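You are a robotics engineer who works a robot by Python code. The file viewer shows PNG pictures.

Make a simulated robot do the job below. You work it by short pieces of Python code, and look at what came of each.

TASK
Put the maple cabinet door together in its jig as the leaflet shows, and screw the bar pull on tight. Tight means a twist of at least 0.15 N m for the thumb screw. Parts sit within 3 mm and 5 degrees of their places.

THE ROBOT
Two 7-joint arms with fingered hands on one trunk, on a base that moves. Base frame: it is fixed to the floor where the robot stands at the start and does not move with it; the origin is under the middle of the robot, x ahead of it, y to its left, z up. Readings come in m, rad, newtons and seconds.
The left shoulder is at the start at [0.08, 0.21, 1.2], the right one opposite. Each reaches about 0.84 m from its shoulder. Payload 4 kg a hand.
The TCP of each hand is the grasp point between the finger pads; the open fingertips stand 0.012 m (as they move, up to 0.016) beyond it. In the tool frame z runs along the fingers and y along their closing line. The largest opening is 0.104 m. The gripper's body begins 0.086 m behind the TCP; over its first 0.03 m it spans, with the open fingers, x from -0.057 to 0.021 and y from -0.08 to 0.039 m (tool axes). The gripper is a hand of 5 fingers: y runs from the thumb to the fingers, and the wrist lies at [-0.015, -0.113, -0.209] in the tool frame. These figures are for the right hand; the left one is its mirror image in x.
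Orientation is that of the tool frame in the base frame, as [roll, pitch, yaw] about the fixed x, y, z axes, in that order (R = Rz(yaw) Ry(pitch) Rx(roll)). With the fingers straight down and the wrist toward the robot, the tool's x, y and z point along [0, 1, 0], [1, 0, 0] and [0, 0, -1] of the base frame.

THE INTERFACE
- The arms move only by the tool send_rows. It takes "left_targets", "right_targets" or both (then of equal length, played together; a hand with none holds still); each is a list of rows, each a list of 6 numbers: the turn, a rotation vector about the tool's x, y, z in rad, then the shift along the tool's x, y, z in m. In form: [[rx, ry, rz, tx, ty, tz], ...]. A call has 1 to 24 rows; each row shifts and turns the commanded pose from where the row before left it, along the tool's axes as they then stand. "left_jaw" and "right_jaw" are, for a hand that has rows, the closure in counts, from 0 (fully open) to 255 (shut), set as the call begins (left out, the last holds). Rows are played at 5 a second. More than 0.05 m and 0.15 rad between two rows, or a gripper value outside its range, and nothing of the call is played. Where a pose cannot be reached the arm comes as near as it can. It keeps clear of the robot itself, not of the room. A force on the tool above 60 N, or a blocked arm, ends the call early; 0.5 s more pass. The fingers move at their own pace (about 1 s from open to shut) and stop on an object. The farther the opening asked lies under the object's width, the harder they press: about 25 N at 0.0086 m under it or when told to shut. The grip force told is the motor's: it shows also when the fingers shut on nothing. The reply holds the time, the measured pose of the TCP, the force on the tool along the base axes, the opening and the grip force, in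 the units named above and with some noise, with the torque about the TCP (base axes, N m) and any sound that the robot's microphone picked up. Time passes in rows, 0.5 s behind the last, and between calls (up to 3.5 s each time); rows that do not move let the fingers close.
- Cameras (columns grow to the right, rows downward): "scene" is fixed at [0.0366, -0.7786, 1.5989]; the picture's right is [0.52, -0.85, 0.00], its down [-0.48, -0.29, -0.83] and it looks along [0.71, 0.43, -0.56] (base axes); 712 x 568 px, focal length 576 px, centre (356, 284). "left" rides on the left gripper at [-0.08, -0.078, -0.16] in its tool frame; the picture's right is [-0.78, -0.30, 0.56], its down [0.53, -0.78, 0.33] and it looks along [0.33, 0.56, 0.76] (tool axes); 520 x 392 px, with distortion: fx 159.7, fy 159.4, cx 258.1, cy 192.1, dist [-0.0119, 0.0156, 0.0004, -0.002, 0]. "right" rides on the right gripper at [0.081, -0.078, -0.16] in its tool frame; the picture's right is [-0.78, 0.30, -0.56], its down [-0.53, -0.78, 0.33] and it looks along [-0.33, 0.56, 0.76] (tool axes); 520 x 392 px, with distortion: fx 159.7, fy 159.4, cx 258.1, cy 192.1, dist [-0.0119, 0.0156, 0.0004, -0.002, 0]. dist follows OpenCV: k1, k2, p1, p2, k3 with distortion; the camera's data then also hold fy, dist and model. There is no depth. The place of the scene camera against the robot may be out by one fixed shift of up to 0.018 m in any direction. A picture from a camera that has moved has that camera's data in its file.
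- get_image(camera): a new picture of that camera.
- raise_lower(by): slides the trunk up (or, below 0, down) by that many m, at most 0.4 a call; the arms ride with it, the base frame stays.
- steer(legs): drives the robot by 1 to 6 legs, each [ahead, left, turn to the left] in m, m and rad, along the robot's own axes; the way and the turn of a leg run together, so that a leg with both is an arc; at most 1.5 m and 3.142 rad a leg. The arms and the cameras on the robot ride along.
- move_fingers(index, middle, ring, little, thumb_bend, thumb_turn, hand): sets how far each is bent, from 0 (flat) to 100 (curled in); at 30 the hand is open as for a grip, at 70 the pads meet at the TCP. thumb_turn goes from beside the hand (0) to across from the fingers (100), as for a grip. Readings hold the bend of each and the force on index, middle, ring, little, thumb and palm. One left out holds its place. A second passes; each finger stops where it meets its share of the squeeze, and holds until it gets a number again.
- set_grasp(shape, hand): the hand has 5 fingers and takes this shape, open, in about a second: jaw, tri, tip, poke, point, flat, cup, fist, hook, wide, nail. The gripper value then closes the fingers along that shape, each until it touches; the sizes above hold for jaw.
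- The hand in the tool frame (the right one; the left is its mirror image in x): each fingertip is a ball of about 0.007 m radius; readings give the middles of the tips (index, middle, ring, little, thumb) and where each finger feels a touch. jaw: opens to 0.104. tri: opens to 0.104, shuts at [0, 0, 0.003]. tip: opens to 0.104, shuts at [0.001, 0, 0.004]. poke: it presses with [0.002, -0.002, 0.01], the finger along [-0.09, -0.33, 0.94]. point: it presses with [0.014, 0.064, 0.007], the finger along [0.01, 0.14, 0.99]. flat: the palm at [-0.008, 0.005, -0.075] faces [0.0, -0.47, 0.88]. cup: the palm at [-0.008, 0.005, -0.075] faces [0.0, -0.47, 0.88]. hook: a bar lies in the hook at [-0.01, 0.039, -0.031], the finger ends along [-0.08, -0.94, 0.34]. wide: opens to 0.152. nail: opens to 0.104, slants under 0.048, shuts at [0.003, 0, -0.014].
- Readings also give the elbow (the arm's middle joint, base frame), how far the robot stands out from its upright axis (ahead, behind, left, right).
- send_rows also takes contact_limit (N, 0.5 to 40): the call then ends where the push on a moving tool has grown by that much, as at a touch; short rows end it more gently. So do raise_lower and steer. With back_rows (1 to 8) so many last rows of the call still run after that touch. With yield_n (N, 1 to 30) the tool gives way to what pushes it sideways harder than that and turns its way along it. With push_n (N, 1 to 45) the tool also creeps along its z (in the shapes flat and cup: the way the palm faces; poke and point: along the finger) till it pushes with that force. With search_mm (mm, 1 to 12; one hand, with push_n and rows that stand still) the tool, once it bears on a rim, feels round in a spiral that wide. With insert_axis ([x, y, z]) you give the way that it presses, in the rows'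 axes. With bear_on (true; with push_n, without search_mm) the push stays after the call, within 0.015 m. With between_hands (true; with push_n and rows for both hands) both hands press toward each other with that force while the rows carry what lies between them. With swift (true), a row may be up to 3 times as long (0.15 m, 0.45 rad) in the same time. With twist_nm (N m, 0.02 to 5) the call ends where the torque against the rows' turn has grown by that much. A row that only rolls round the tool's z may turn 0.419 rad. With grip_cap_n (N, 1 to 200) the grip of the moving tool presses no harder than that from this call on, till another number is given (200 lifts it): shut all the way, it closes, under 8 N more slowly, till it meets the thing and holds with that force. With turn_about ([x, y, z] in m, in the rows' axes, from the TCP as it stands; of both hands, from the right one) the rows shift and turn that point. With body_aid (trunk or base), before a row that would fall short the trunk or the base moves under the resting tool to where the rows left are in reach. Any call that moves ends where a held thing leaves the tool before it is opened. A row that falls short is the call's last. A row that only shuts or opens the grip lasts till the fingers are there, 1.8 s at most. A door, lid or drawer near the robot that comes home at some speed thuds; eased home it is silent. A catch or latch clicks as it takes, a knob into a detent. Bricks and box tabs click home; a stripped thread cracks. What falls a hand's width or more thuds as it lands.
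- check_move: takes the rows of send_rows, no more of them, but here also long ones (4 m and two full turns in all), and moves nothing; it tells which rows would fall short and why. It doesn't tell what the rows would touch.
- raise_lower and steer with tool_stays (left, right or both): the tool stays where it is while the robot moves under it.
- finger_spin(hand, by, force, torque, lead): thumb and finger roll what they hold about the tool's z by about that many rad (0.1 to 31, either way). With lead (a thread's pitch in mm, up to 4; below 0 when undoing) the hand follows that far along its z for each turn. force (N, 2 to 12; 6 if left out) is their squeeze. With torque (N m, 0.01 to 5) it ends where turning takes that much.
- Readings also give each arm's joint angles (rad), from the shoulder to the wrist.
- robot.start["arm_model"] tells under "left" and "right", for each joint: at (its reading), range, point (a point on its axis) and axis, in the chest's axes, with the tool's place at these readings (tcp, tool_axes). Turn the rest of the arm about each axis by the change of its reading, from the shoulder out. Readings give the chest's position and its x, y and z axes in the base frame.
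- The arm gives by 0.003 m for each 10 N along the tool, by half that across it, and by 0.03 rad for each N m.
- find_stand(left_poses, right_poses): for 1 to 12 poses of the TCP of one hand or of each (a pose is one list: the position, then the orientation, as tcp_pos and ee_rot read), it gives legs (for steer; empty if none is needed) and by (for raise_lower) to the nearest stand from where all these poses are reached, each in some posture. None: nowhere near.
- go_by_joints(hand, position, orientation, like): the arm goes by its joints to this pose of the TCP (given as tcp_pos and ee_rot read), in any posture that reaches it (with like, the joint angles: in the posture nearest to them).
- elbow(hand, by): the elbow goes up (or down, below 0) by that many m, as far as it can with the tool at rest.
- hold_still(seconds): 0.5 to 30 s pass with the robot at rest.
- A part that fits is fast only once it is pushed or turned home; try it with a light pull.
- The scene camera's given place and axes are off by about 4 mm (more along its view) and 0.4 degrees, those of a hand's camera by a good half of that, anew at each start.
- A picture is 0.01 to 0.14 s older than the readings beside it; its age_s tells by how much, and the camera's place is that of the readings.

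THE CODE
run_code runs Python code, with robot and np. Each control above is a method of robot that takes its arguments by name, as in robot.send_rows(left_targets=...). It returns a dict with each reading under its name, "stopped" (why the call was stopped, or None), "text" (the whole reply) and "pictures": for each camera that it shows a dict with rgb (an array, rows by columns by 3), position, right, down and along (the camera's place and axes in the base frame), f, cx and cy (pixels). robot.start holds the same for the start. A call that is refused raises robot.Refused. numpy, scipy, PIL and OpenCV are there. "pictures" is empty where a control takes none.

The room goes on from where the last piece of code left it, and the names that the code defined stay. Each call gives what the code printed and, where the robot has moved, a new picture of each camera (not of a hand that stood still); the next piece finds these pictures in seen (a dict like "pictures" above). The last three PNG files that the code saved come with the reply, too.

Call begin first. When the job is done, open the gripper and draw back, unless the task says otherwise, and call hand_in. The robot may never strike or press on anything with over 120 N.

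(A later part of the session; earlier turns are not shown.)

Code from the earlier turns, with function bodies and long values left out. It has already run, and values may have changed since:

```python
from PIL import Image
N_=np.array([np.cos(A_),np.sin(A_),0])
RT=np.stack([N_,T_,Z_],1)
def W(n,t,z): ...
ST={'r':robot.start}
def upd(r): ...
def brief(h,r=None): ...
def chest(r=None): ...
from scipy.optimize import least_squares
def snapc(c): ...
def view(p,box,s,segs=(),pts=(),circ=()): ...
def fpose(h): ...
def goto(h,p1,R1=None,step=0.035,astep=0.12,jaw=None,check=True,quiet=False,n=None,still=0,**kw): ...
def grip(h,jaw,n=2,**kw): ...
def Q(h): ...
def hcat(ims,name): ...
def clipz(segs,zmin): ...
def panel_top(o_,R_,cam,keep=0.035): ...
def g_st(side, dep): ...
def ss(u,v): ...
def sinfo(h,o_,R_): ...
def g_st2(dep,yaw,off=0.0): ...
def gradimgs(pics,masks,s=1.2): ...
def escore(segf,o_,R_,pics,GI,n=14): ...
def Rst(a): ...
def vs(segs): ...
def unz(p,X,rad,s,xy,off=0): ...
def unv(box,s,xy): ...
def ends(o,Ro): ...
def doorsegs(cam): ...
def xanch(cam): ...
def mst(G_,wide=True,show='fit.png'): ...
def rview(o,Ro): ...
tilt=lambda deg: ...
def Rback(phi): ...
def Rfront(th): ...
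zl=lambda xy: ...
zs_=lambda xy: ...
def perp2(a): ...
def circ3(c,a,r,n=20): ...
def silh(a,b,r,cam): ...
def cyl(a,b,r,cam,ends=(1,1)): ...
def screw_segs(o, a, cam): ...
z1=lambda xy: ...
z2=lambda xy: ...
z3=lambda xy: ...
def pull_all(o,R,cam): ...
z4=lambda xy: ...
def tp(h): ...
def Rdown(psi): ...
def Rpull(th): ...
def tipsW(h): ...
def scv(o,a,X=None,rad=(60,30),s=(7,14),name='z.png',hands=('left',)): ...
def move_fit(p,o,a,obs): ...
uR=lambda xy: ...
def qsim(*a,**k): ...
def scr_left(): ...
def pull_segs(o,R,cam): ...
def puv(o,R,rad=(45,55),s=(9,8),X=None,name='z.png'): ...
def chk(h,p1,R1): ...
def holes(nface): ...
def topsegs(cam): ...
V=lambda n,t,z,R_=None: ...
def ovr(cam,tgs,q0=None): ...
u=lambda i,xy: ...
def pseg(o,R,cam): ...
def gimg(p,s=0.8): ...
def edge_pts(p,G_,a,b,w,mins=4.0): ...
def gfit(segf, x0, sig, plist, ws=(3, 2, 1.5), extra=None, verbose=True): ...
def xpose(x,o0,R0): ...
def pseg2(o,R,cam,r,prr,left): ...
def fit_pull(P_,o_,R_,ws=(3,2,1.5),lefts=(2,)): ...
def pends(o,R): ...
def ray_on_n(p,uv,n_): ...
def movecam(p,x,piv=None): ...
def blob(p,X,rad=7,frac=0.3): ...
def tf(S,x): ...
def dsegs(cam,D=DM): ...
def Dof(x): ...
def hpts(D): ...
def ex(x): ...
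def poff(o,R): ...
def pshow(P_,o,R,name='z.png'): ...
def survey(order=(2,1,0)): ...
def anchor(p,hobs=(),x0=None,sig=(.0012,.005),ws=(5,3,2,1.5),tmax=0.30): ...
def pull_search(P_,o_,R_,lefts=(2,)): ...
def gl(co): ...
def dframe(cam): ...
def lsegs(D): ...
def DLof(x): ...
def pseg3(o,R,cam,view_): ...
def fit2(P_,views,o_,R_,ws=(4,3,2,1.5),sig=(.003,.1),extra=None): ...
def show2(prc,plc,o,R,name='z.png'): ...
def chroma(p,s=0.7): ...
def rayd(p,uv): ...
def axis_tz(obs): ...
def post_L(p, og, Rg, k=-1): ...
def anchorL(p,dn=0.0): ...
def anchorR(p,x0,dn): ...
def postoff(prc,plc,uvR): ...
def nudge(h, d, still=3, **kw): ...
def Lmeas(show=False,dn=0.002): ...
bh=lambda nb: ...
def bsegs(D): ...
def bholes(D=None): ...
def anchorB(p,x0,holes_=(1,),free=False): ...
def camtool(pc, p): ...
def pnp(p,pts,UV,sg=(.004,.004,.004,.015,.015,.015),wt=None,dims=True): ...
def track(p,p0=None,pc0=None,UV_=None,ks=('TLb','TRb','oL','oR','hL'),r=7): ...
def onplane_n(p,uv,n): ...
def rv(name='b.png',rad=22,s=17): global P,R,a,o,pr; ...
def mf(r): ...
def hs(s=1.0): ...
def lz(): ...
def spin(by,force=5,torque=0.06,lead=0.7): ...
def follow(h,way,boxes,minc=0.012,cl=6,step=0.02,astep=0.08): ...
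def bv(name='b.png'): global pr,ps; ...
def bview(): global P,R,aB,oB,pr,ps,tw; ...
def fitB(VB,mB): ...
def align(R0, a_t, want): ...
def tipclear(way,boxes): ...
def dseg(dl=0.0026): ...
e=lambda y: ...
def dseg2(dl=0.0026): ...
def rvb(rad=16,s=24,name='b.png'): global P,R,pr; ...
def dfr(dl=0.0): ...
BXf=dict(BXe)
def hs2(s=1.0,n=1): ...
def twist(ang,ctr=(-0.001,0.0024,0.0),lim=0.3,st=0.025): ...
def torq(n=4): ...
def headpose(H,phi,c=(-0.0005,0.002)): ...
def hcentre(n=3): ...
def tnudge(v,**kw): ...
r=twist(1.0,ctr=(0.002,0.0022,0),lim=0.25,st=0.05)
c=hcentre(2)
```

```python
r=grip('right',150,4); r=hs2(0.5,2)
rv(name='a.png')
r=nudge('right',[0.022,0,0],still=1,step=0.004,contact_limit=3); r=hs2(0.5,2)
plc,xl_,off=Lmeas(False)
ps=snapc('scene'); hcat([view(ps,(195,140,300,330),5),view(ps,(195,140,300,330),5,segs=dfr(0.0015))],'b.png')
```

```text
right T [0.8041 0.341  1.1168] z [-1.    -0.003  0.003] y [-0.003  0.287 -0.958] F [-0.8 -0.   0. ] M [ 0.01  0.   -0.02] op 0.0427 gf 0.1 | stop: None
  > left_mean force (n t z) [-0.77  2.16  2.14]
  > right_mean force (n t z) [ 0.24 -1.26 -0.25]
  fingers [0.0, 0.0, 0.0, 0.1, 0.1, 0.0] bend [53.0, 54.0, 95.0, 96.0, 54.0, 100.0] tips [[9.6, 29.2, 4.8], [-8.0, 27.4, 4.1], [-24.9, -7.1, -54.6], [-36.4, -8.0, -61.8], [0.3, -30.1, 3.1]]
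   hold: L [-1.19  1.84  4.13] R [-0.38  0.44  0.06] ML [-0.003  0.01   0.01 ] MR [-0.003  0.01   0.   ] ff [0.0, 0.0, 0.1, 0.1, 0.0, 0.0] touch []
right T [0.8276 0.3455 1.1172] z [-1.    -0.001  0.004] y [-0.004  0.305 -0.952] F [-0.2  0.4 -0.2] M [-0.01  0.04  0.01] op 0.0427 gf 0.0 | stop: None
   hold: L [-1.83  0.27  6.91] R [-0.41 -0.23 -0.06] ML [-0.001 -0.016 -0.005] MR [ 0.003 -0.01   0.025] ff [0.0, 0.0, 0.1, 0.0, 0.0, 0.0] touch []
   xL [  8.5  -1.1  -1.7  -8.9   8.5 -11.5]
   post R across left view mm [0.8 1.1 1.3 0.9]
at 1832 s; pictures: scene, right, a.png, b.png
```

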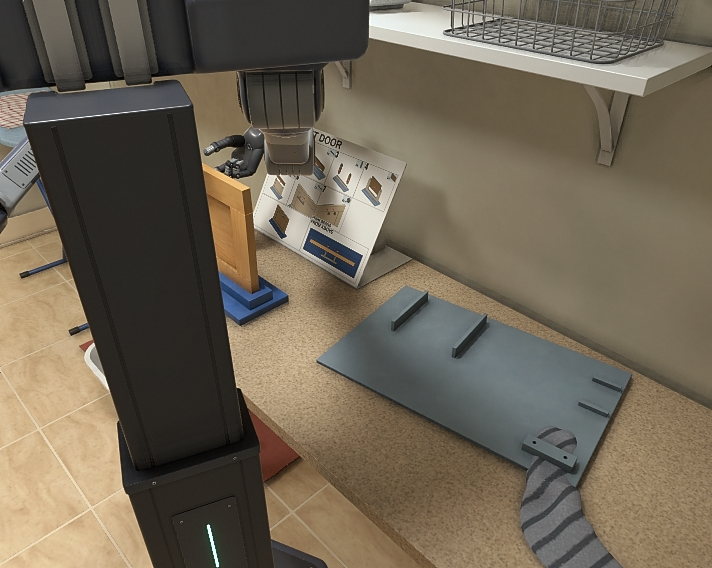

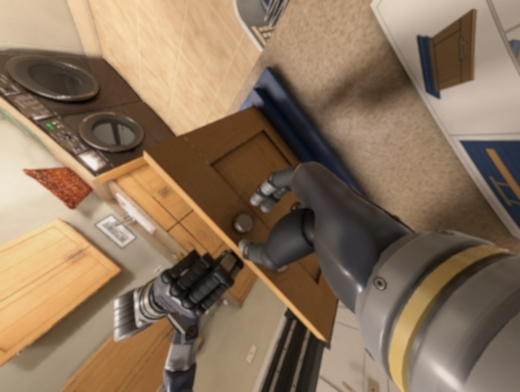

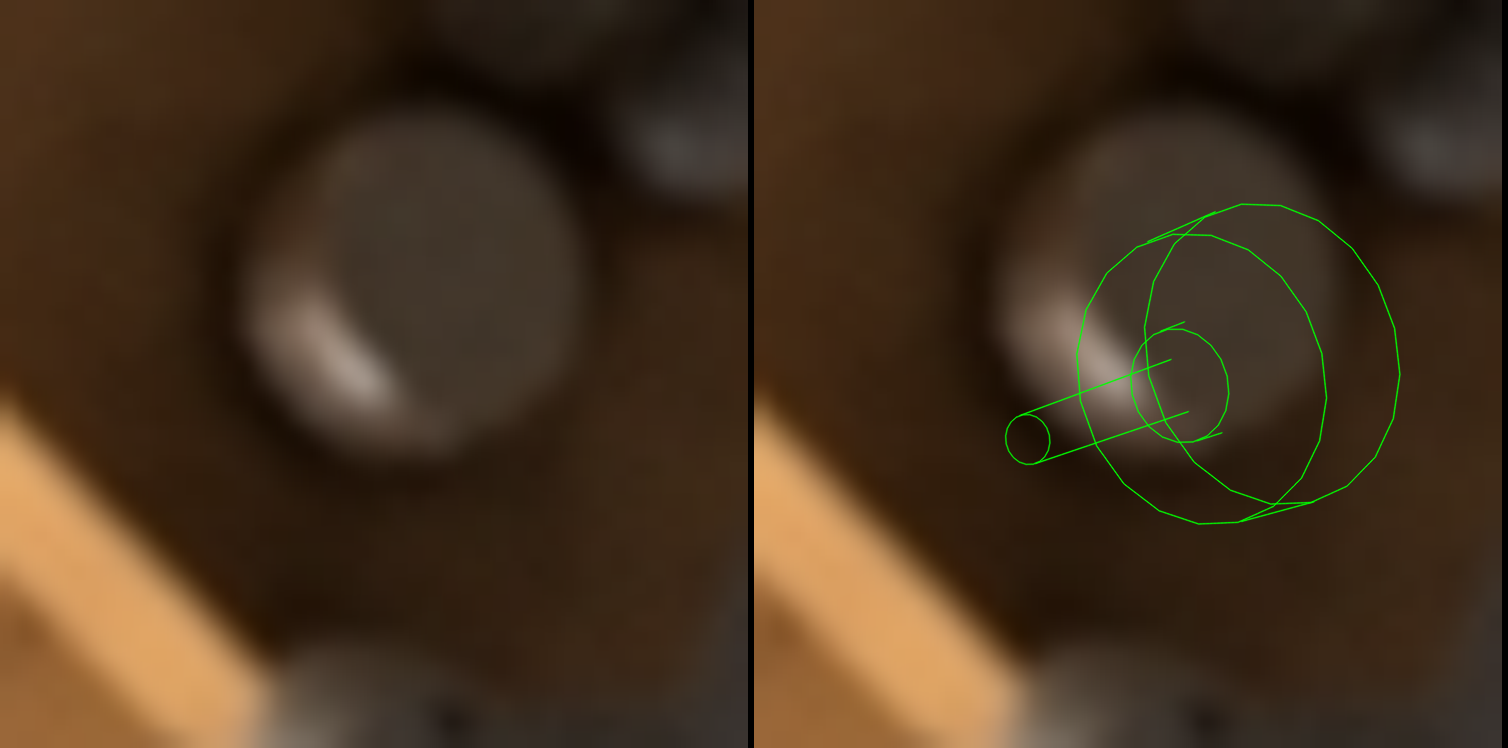

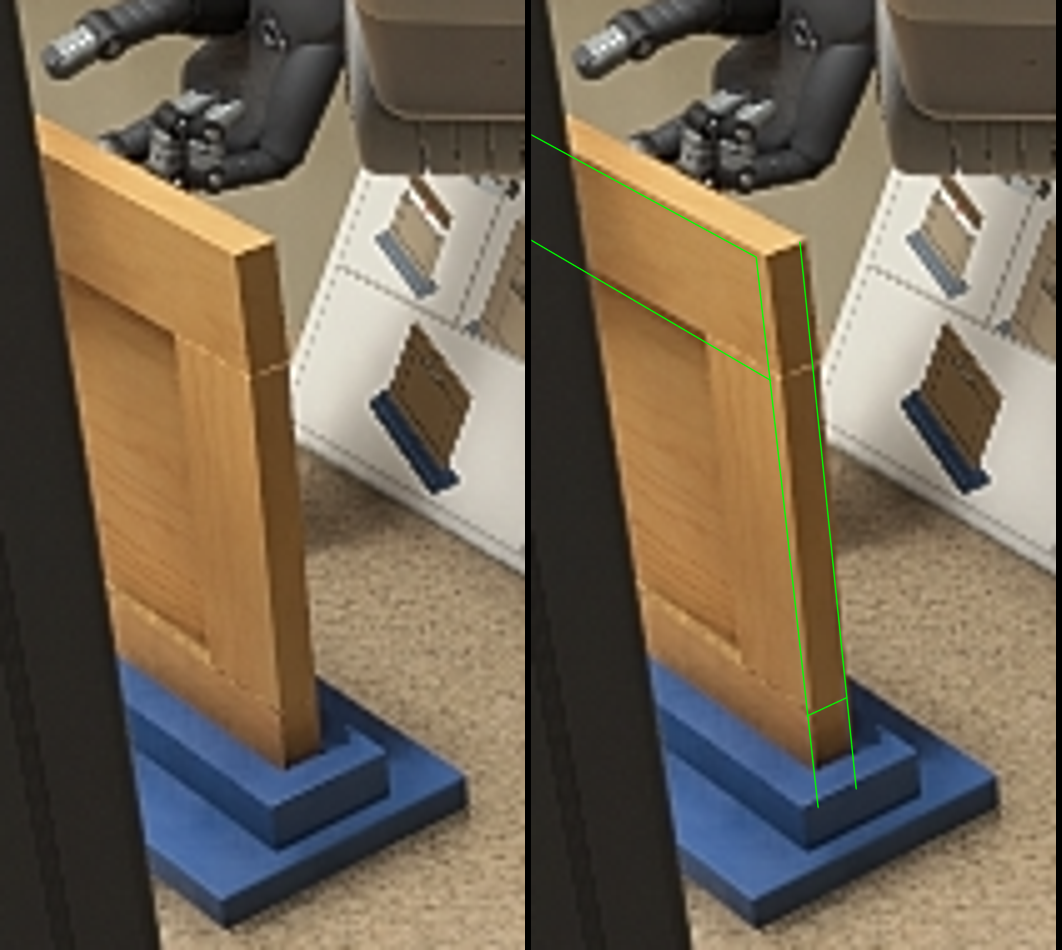

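```python
r=ST['r']; print(r['text'][:1300]); brief('left'); print(chest()[0], Q('left'))
pl=snapc('left'); Image.fromarray(pl['rgb']).resize((1560,1176),Image.BICUBIC).save('c.png')
pr=snapc('right'); Image.fromarray(view(pr,(130,90,350,360),5)).save('a.png')
```

```text
time: 1831.7
left_tcp_pos: [0.7898, 0.11, 1.1255]
left_ee_rot: [2.725, 0.007, 1.277]
left_ft_force: [-1.9, 1.9, 7.6]
left_mean force: [-1.7, 0.73, 6.91]
left_torque: [0.0, -0.02, 0.0]
left_opening: 0.0076
left_grasp_force: 4.9
left_shape: tri
left_bend: [70.0, 70.0, 98.0, 99.0, 67.0, 100.0]
left_finger forces: [1.3, 2.5, 0.1, 0.0, 4.6, 0.0]
left_fingertips: [[-0.007, 0.0084, 0.0029], [0.0089, 0.0085, 0.0026], [0.0254, -0.0063, -0.0596], [0.0359, -0.0079, -0.0654], [-0.0014, -0.006, 0.0009]]
left_touch: [[-0.0079, 0.0043, 0.0069], [0.0073, 0.0044, 0.008], -, -, [-0.0012, -0.0036, 0.0066]]
left_joint angles: [0.286, 0.672, -0.904, 1.499, 1.115, -0.991, -0.62]
left_elbow: [0.3434, 0.122, 1.159]
right_tcp_pos: [0.8882, 0.1211, 1.1172]
right_ee_rot: [-1.567, -0.31, 1.315]
right_ft_force: [-0.3, -0.2, -0.1]
right_mean force: [-0.46, -0.12, -0.06]
right_torque: [-0.01, -0.01, 0.03]
right_opening: 0.0427
right_grasp_force: 0.0
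right_shape: tri
right_bend: [53.0, 54.0, 95.0, 96.0, 54.0, 100.0]
right_finger forces: [0.0, 0.0, 0.1, 0.0, 0.0, 0.0]
right_fingertips: [[0.0096, 0.0292, 0.0048], [-0.008, 0.0274, 0.0041], [-0.0249, -0.0071, -0.0546], [-0.0364, -0.008, -0.0618], [0.0003, -0.0301, 0.0031]]
right_joint angles: [0.304, 1.004, 0.045, 0.499, 0.85, -1.911, 0.846]
right_elbow: [0.8295, -
left T [0.735  0.3093 1.1255] z [ 0.404 -0.02  -0.914] y [ 0.914 -0.028  0.405] F [-2.3  1.3  7.6] M [ 0.01 -0.02  0.  ] op 0.0076 gf 4.9 | stop: None
[ 0.421  -0.2376  1.4007] [ 0.286  0.672 -0.904  1.499  1.115 -0.991 -0.62 ]
at 1832 s; pictures: c.png, a.png
```

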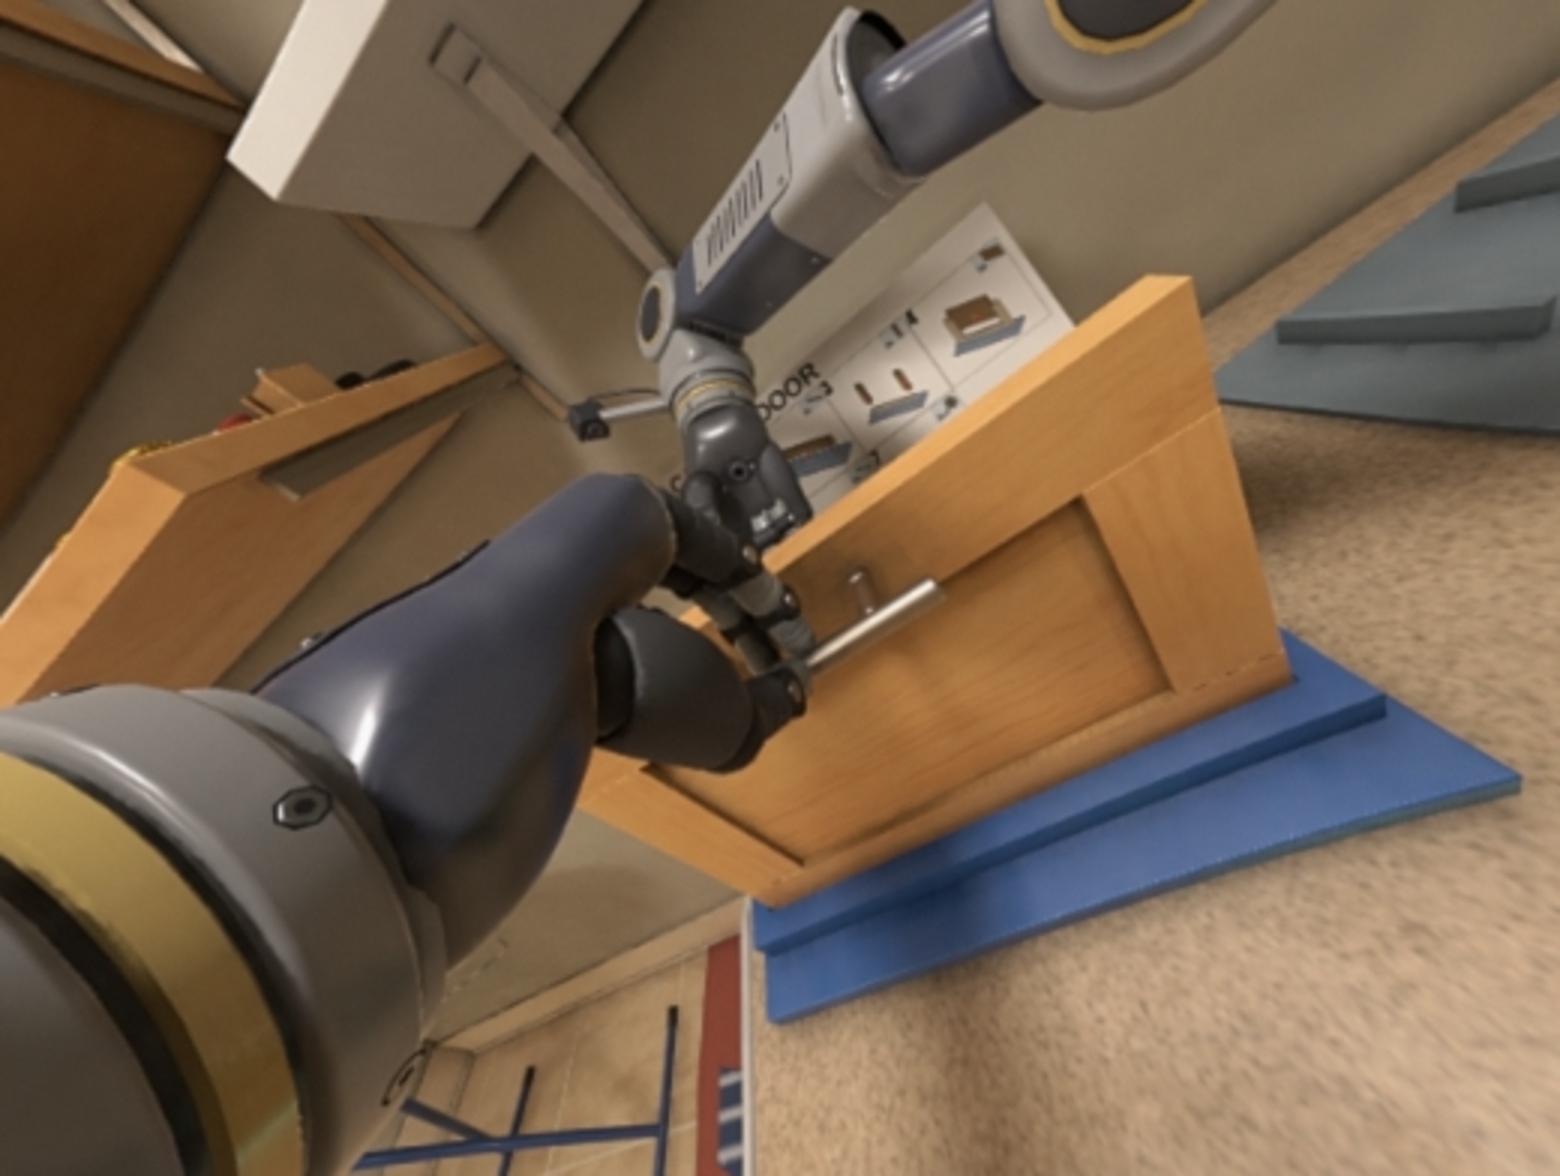

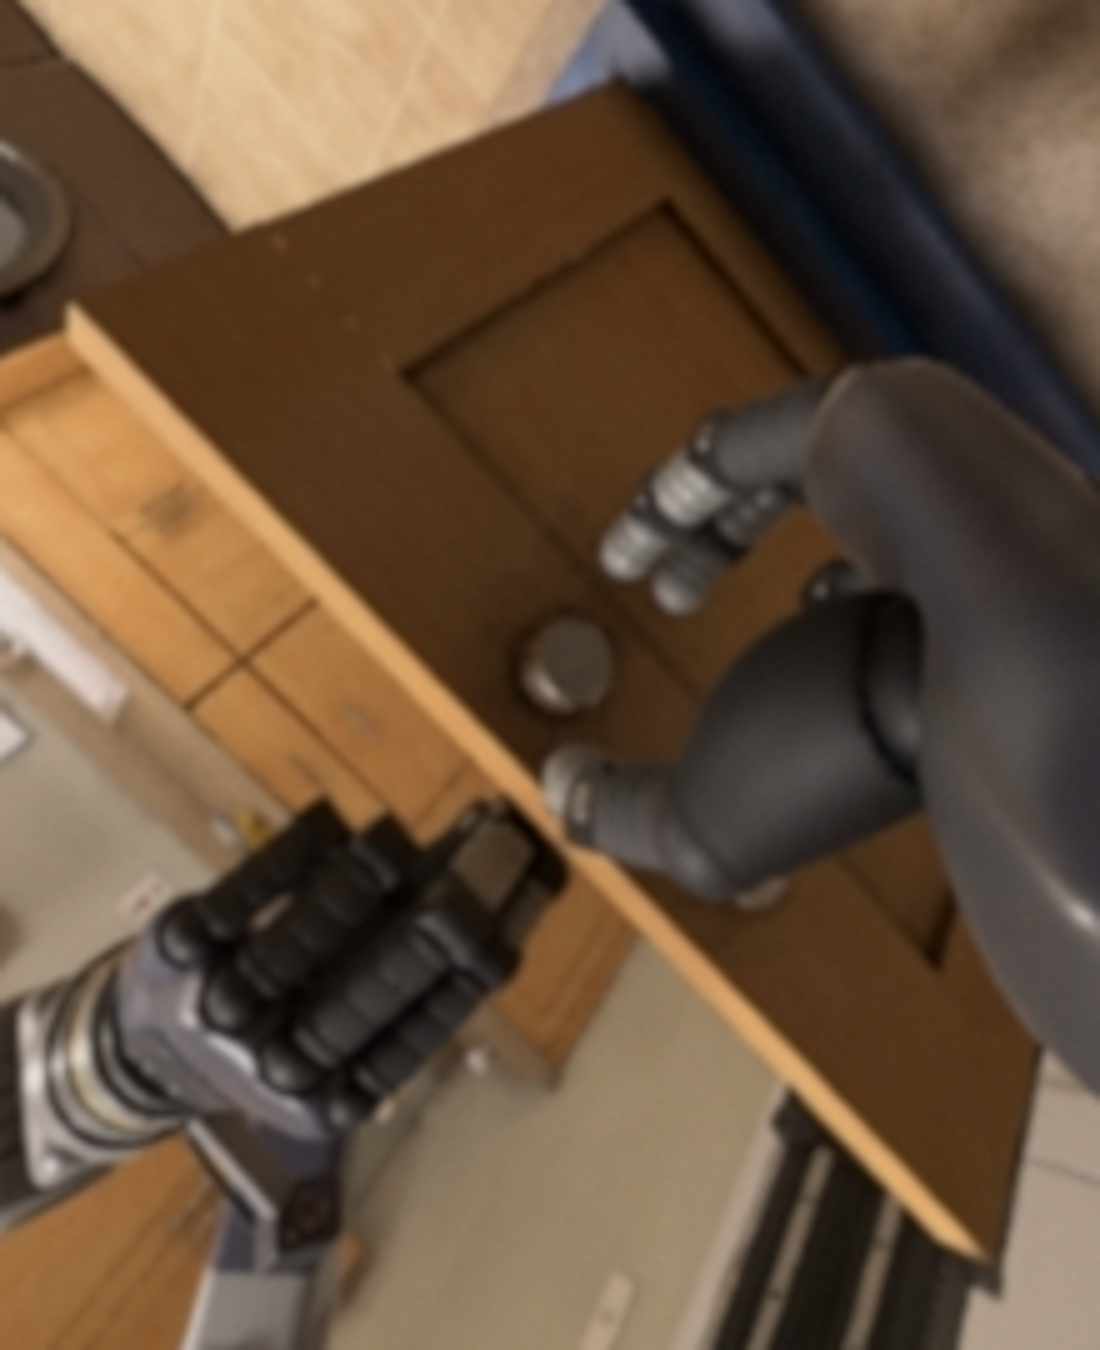

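```python
r=grip('left',205,4); r=hs2(0.5,2); print(r['left_finger forces'], r['left_fingertips'])
zl=RT.T@fpose('left')[1][:,2]
r=nudge('left',list(-zl*0.025),still=2,step=0.002,contact_limit=2); r=hs2(1.0,2)
ps=snapc('scene'); hcat([view(ps,(195,140,300,330),5),view(ps,(195,140,300,330),5,segs=dfr(0.0))],'b.png')
pl=snapc('left'); Image.fromarray(pl['rgb']).resize((1560,1176),Image.BICUBIC).save('c.png')
```

```text
left T [0.735  0.3104 1.1268] z [ 0.402 -0.019 -0.915] y [ 0.915 -0.028  0.403] F [ 0.3  0.2 -1. ] M [-0.05 -0.    0.02] op 0.0194 gf 0.0 | stop: None
  > left_mean force (n t z) [-0.49 -0.06  0.58]
  fingers [0.0, 0.3, 0.0, 0.0, 0.1, 0.0] bend [62.0, 62.0, 95.0, 97.0, 63.0, 100.0] tips [[-9.3, 17.1, 4.1], [8.4, 16.3, 4.7], [25.1, -6.4, -55.1], [36.7, -8.5, -62.7], [-0.1, -18.7, 2.6]]
   hold: L [-0.1   0.19  0.19] R [ 0.13  0.19 -0.13] ML [-0.001 -0.016  0.01 ] MR [-0.005 -0.001 -0.005] ff [0.1, 0.1, 0.0, 0.0, 0.0, 0.0] touch []
[0.0, 0.3, 0.0, 0.0, 0.0, 0.0] [[-0.0093, 0.0171, 0.0041], [0.008, 0.0175, 0.0041], [0.0251, -0.0064, -0.0551], [0.0367, -0.0085, -0.0627], [-0.0001, -0.0187, 0.0026]]
left T [0.7257 0.311  1.1456] z [ 0.402 -0.02  -0.915] y [ 0.915 -0.029  0.403] F [-0.1 -0.2  0.9] M [-0.01  0.03  0.01] op 0.0199 gf 0.0 | stop: None
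   hold: L [-0.18  0.14 -0.03] R [-0.15  0.03 -0.09] ML [-0.01  -0.003  0.01 ] MR [-0.013 -0.029  0.025] ff [0.0, 0.0, 0.0, 0.1, 0.1, 0.0] touch []
at 1841 s; pictures: scene, left, b.png, c.png
```

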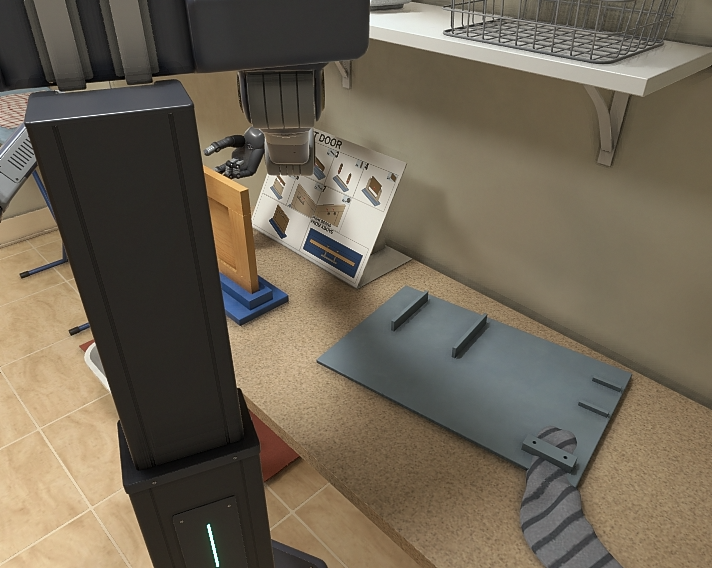

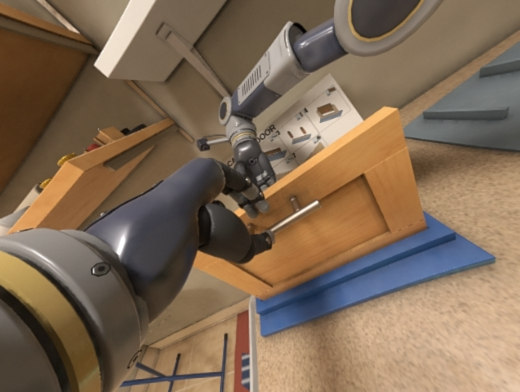

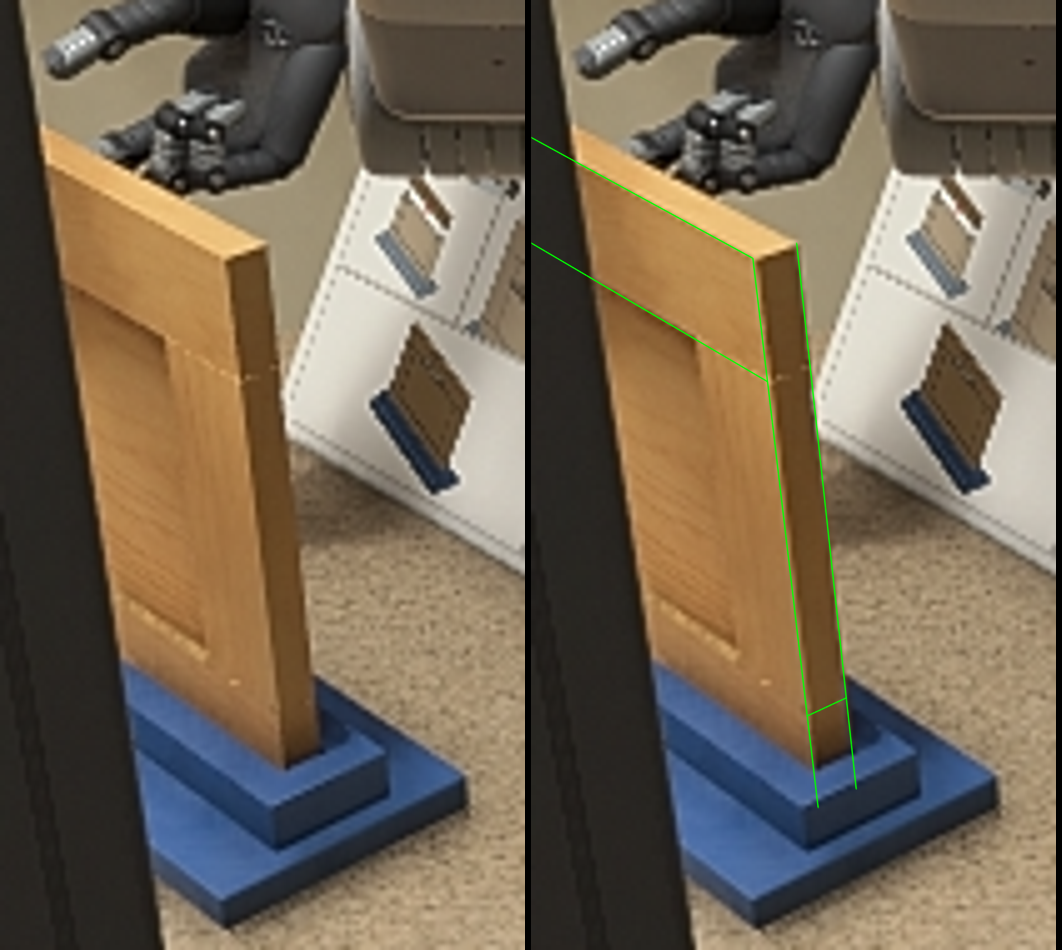

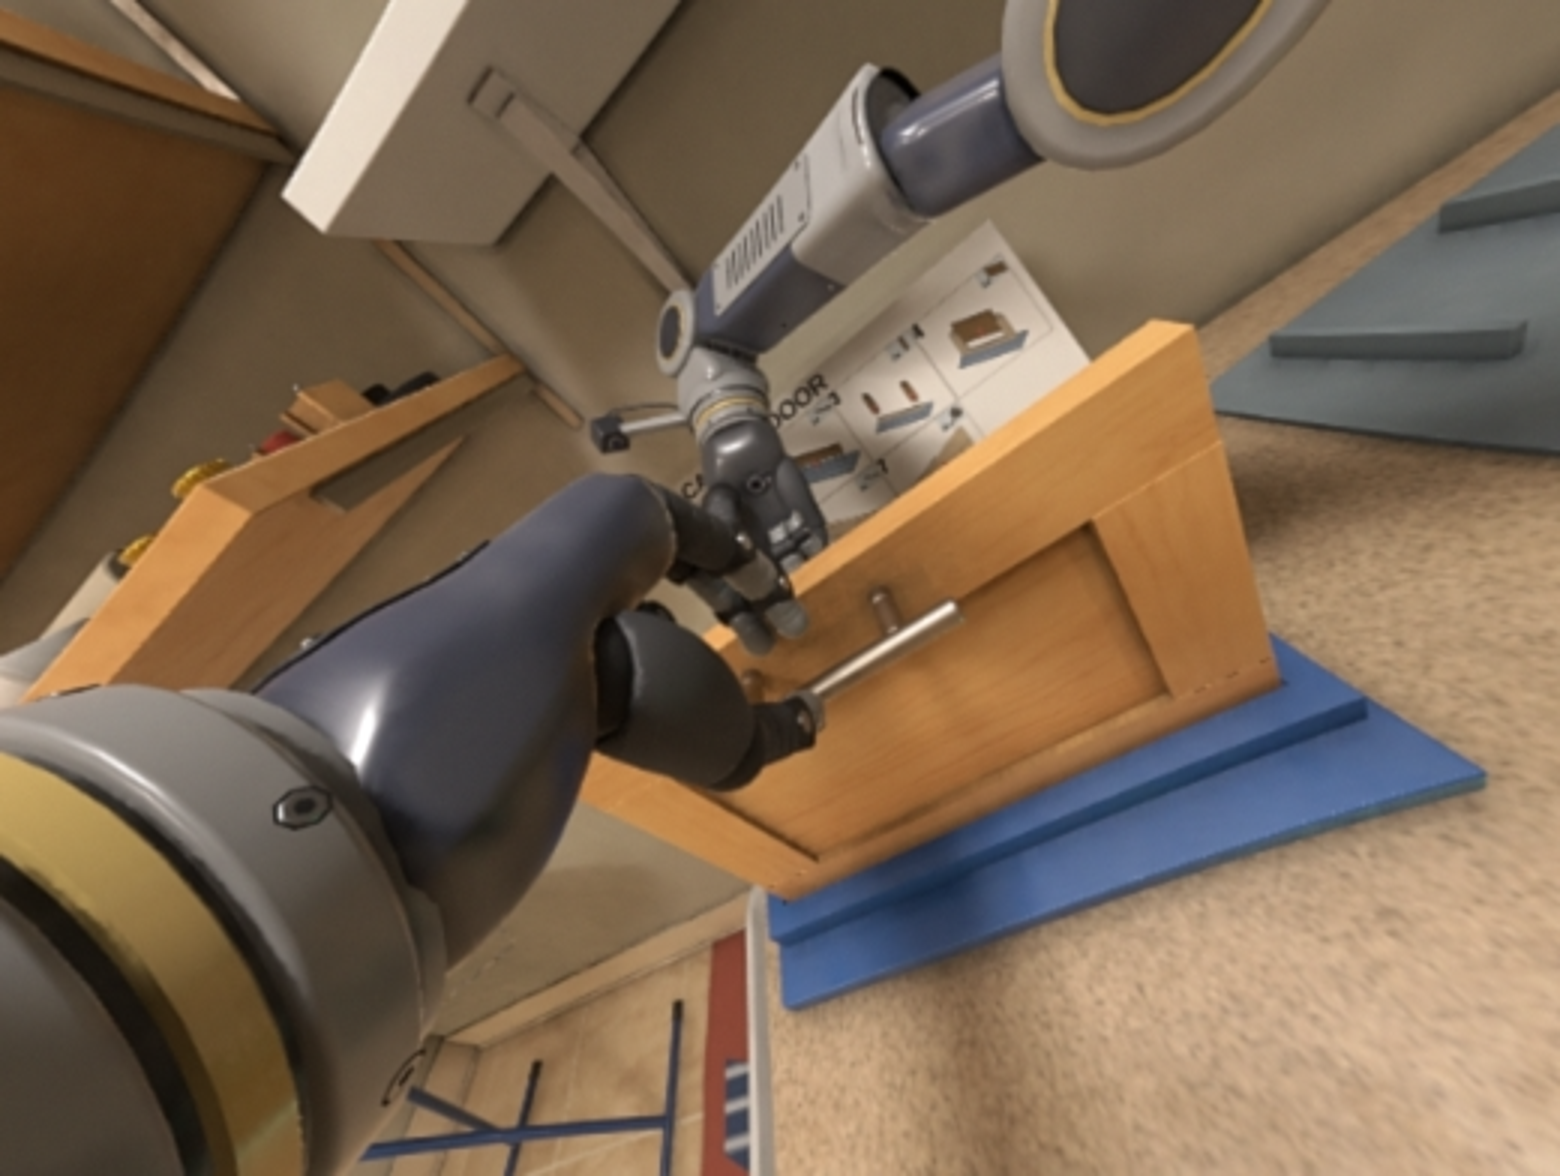

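```python
RLh=fpose('left')[1]
r=grip('left',195,2,grip_cap_n=10)
goto('left',W(0.7352,0.3113,1.1186),RLh,step=0.002,astep=0.05,contact_limit=1.5,still=2)
plc,xl_,off=Lmeas(True)
r=grip('left',255,5,grip_cap_n=10)
def lstate():
    r=upd(robot.hold_still(seconds=1.0)); print('   L',mf(r)['left'],'ff',r['left_finger forces'],'touch',[None if t_ is None else np.round(np.array(t_)*1000,1).tolist() for t_ in (r.get('left_touch') or [])]); return r
r=lstate(); plc,xl_,off=Lmeas(False)
```

```text
left T [0.7258 0.3109 1.1454] z [ 0.402 -0.02  -0.915] y [ 0.915 -0.029  0.403] F [ 0.2 -0.1  0.3] M [-0.01 -0.02 -0.05] op 0.023 gf 0.0 | stop: None
  fingers [0.0, 0.1, 0.1, 0.0, 0.0, 0.0] bend [61.0, 61.0, 95.0, 97.0, 61.0, 100.0] tips [[-7.6, 18.4, 4.2], [8.6, 19.4, 4.0], [25.1, -6.4, -55.1], [36.7, -8.5, -62.7], [0.1, -18.9, 3.4]]
left T [0.7359 0.3104 1.1173] z [ 0.402 -0.02  -0.915] y [ 0.915 -0.029  0.403] F [-0.1  0.1  0.2] M [ 0.03 -0.01 -0.02] op 0.023 gf 0.0 | stop: None
   xL [ 6.7 -0.6  0.1 -0.5 34.8 -1.6]
   post R across left view mm [0.7 1.  1.4 1.1]
left T [0.736  0.3105 1.1176] z [ 0.402 -0.019 -0.915] y [ 0.915 -0.028  0.403] F [ 0.8 -0.1 -0.1] M [ 0.01  0.01 -0.01] op 0.0042 gf 10.3 | stop: None
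  fingers [5.9, 4.0, 0.0, 0.0, 10.3, 0.0] bend [67.0, 68.0, 100.0, 100.0, 69.0, 100.0] tips [[-8.2, 9.5, 4.1], [8.4, 10.8, 4.8], [24.9, -4.9, -64.5], [37.1, -4.6, -69.7], [-0.3, -10.8, 3.0]]
   L [0.13 0.55 0.  ] ff [5.8, 4.0, 0.0, 0.0, 10.2, 0.0] touch [[-7.6, 6.4, 3.6], [7.9, 4.3, 2.0], None, None, [0.7, -6.4, 2.6]]
   xL [ 1.7 -0.5  0.8  1.2 17.9  2.1]
   post R across left view mm [0.7 0.7 0.9 0.5]
at 1849 s; pictures: scene, left, z2.png
```

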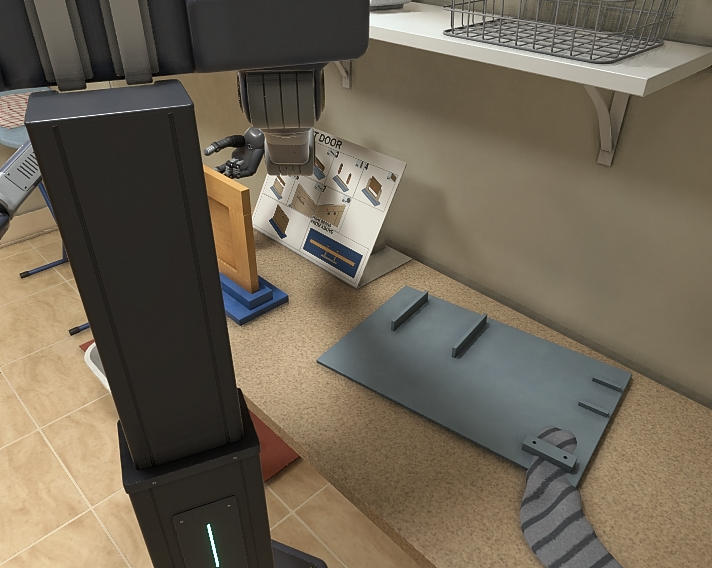

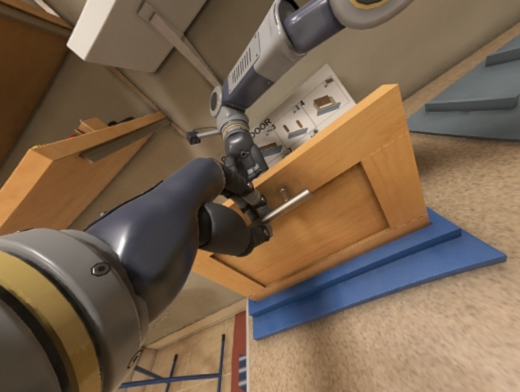

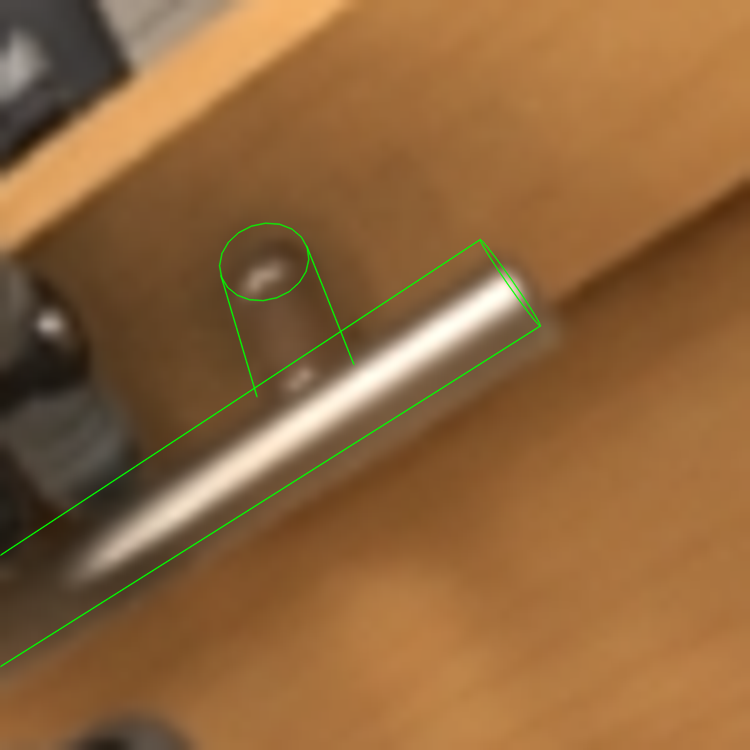

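```python
r=grip('right',165,2,grip_cap_n=6)
HB3=W(0.8025,0.3478,1.1165)
w_=[headpose(HB3+N_*0.024,50),headpose(HB3+N_*0.022,25)]
print(qsim('right',w_,boxes=BXf)[1])
for p_,R_w in w_: r=goto('right',p_,R_w,step=0.004,astep=0.08,contact_limit=3,quiet=True)
p_,R_w=headpose(HB3,25); r=goto('right',p_,R_w,step=0.002,astep=0.08,contact_limit=1.5,still=2)
rv(name='a.png')
def centre(xt=-0.0004,yt=0.0022,it=3):
    for i in range(it):
        r=grip('right',255,4,grip_cap_n=6); c=hcentre(4); m,F=torq(1)
        if c is None: print('no three touches'); return None
        if abs(c[0]-xt)<0.0007 and np.linalg.norm(F[1:])<1.6: return c
        if i==it-1: return c
        r=grip('right',172,3); tnudge([0.8*(c[0]-xt),0.5*(c[1]-yt),0],still=2)
c=centre(); rv()
```

```text
right T [0.8278 0.345  1.1164] z [-1.    -0.005  0.005] y [-0.006  0.306 -0.952] F [0.7 0.5 0. ] M [-0.02  0.01  0.03] op 0.0361 gf 0.2 | stop: None
  fingers [0.0, 0.0, 0.1, 0.0, 0.0, 0.0] bend [56.0, 56.0, 95.0, 96.0, 56.0, 100.0] tips [[9.5, 24.9, 3.8], [-8.8, 25.5, 3.8], [-24.9, -7.1, -54.6], [-36.4, -8.0, -61.8], [-0.2, -26.1, 4.6]]
[[0.039  0.0215 0.0002 0.1097]
 [0.024  0.0134 0.0002 0.1969]]
right T [0.8029 0.3471 1.1183] z [-1.     0.    -0.003] y [ 0.002  0.905 -0.425] F [-0.6  0.6  0.3] M [0.02 0.01 0.03] op 0.0361 gf 0.0 | stop: None
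right T [0.8028 0.3474 1.1183] z [-1.     0.004 -0.003] y [ 0.005  0.906 -0.423] F [-0.2  2.5 -0.2] M [ 0.03  0.03 -0.04] op 0.0158 gf 6.1 | stop: None
  > right_mean force (n t z) [-0.04  0.81  0.1 ]
  fingers [2.8, 3.0, 0.0, 0.0, 4.6, 0.0] bend [64.0, 63.0, 100.0, 100.0, 64.0, 100.0] tips [[9.1, 14.8, 3.7], [-8.4, 16.2, 3.8], [-25.1, -7.7, -63.2], [-35.9, -7.7, -67.9], [-0.3, -15.9, 3.2]]
   head centre mm [-0.8  2.1 10.9] touch z [3.6 3.8 3.2] tips z [3.7, 3.8, 3.2]
   phi 25.0  Mn -0.026 (sd 0.000) M [-0.017 -0.04 ] FR [-0.9  2.  -0.1] FL [ 0.4 -1.2  0.1] ff [3.1, 2.9, 4.8] touch [[4.4, 11.6, 3.8], [-6.6, 11.5, 4.0], [0.4, -9.1, 3.7]]
right T [0.803  0.3469 1.1184] z [-1.     0.002 -0.001] y [ 0.002  0.905 -0.425] F [ 0.3  0.2 -0.1] M [ 0.02  0.01 -0.01] op 0.0343 gf 0.2 | stop: None
  > left_mean force (n t z) [ 0.26 -0.82 -0.03]
  fingers [0.0, 0.0, 0.0, 0.0, 0.1, 0.0] bend [57.0, 57.0, 95.0, 97.0, 56.0, 100.0] tips [[9.3, 23.9, 4.1], [-8.9, 24.1, 4.2], [-25.2, -7.6, -55.1], [-36.5, -8.0, -61.6], [-1.7, -25.2, 3.4]]
right T [0.803  0.3469 1.1183] z [-1.     0.002 -0.001] y [ 0.002  0.905 -0.425] F [-0.4 -0.7  0. ] M [0.   0.   0.03] op 0.0343 gf 0.0 | stop: None
  > left_mean force (n t z) [ 0.58 -0.75  0.1 ]
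right T [0.803  0.3475 1.1182] z [-1.     0.003 -0.003] y [ 0.004  0.906 -0.424] F [0.5 2.3 0.1] M [ 0.04  0.01 -0.06] op 0.0151 gf 6.6 | stop: None
  > left_mean force (n t z) [ 0.07 -1.52  0.08]
  > right_mean force (n t z) [-0.08  1.35 -0.27]
  fingers [3.5, 4.2, 0.1, 0.0, 4.6, 0.1] bend [64.0, 63.0, 100.0, 100.0, 64.0, 100.0] tips [[8.6, 14.9, 4.0], [-9.1, 16.2, 3.8], [-24.8, -7.4, -62.2], [-36.3, -7.6, -68.3], [0.0, -14.9, 2.9]]
   head centre mm [-0.6  1.7 10.9] touch z [4.1 3.9 2.9] tips z [4.0, 3.8, 2.9]
   phi 25.1  Mn 0.034 (sd 0.000) M [-0.012  0.   ] FR [-0.6  2.2  0.4] FL [ 0.6 -1.4  0.2] ff [3.5, 4.2, 4.8] touch [[5.5, 11.4, 4.5], [-7.1, 10.6, 4.3], [0.2, -8.9, 3.4]]
right T [0.803  0.3469 1.1184] z [-1.     0.003 -0.003] y [ 0.004  0.906 -0.424] F [-0.7 -0.4  0.4] M [-0.03 -0.01  0.  ] op 0.0337 gf 0.1 | stop: None
  > left_mean force (n t z) [ 0.12 -0.82 -0.22]
  > right_mean force (n t z) [ 0.06  0.66 -0.01]
  fingers [0.0, 0.1, 0.0, 0.0, 0.0, 0.0] bend [57.0, 57.0, 95.0, 96.0, 57.0, 100.0] tips [[9.0, 23.8, 3.9], [-8.8, 24.8, 3.7], [-24.6, -6.9, -56.0], [-35.3, -8.2, -62.3], [0.3, -25.1, 3.0]]
right T [0.8027 0.3476 1.1166] z [-1.     0.003 -0.003] y [ 0.004  0.906 -0.424] F [-0.5  0.2 -1.3] M [ 0.   -0.01  0.01] op 0.0337 gf 0.0 | stop: None
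  > left_mean force (n t z) [ 0.04 -0.83 -0.02]
right T [0.803  0.348  1.1165] z [-1.     0.003 -0.003] y [ 0.004  0.906 -0.424] F [-0.7  2.6  0.3] M [-0.01  0.01 -0.03] op 0.0157 gf 6.0 | stop: None
  > left_mean force (n t z) [ 0.14 -1.   -0.09]
  > right_mean force (n t z) [ 0.1   0.95 -0.01]
  fingers [3.8, 3.4, 0.0, 0.0, 4.6, 0.0] bend [63.0, 64.0, 99.0, 100.0, 64.0, 100.0] tips [[8.9, 15.2, 4.0], [-9.3, 15.0, 4.8], [-25.3, -6.8, -61.1], [-35.6, -7.6, -66.5], [0.1, -15.7, 3.1]]
   head centre mm [ 0.6  2.1 11. ] touch z [3.8 3.6 3.3] tips z [4.0, 4.8, 3.1]
   phi 25.1  Mn -0.008 (sd 0.000) M [0.029 0.01 ] FR [0.1 2.1 0.1] FL [-0.1 -2.1  0.3] ff [3.8, 3.4, 4.5] touch [[7.1, 11.0, 3.5], [-6.1, 10.6, 3.4], [0.3, -9.0, 3.1]]
at 1874 s; pictures: scene, right, a.png, b.png
```

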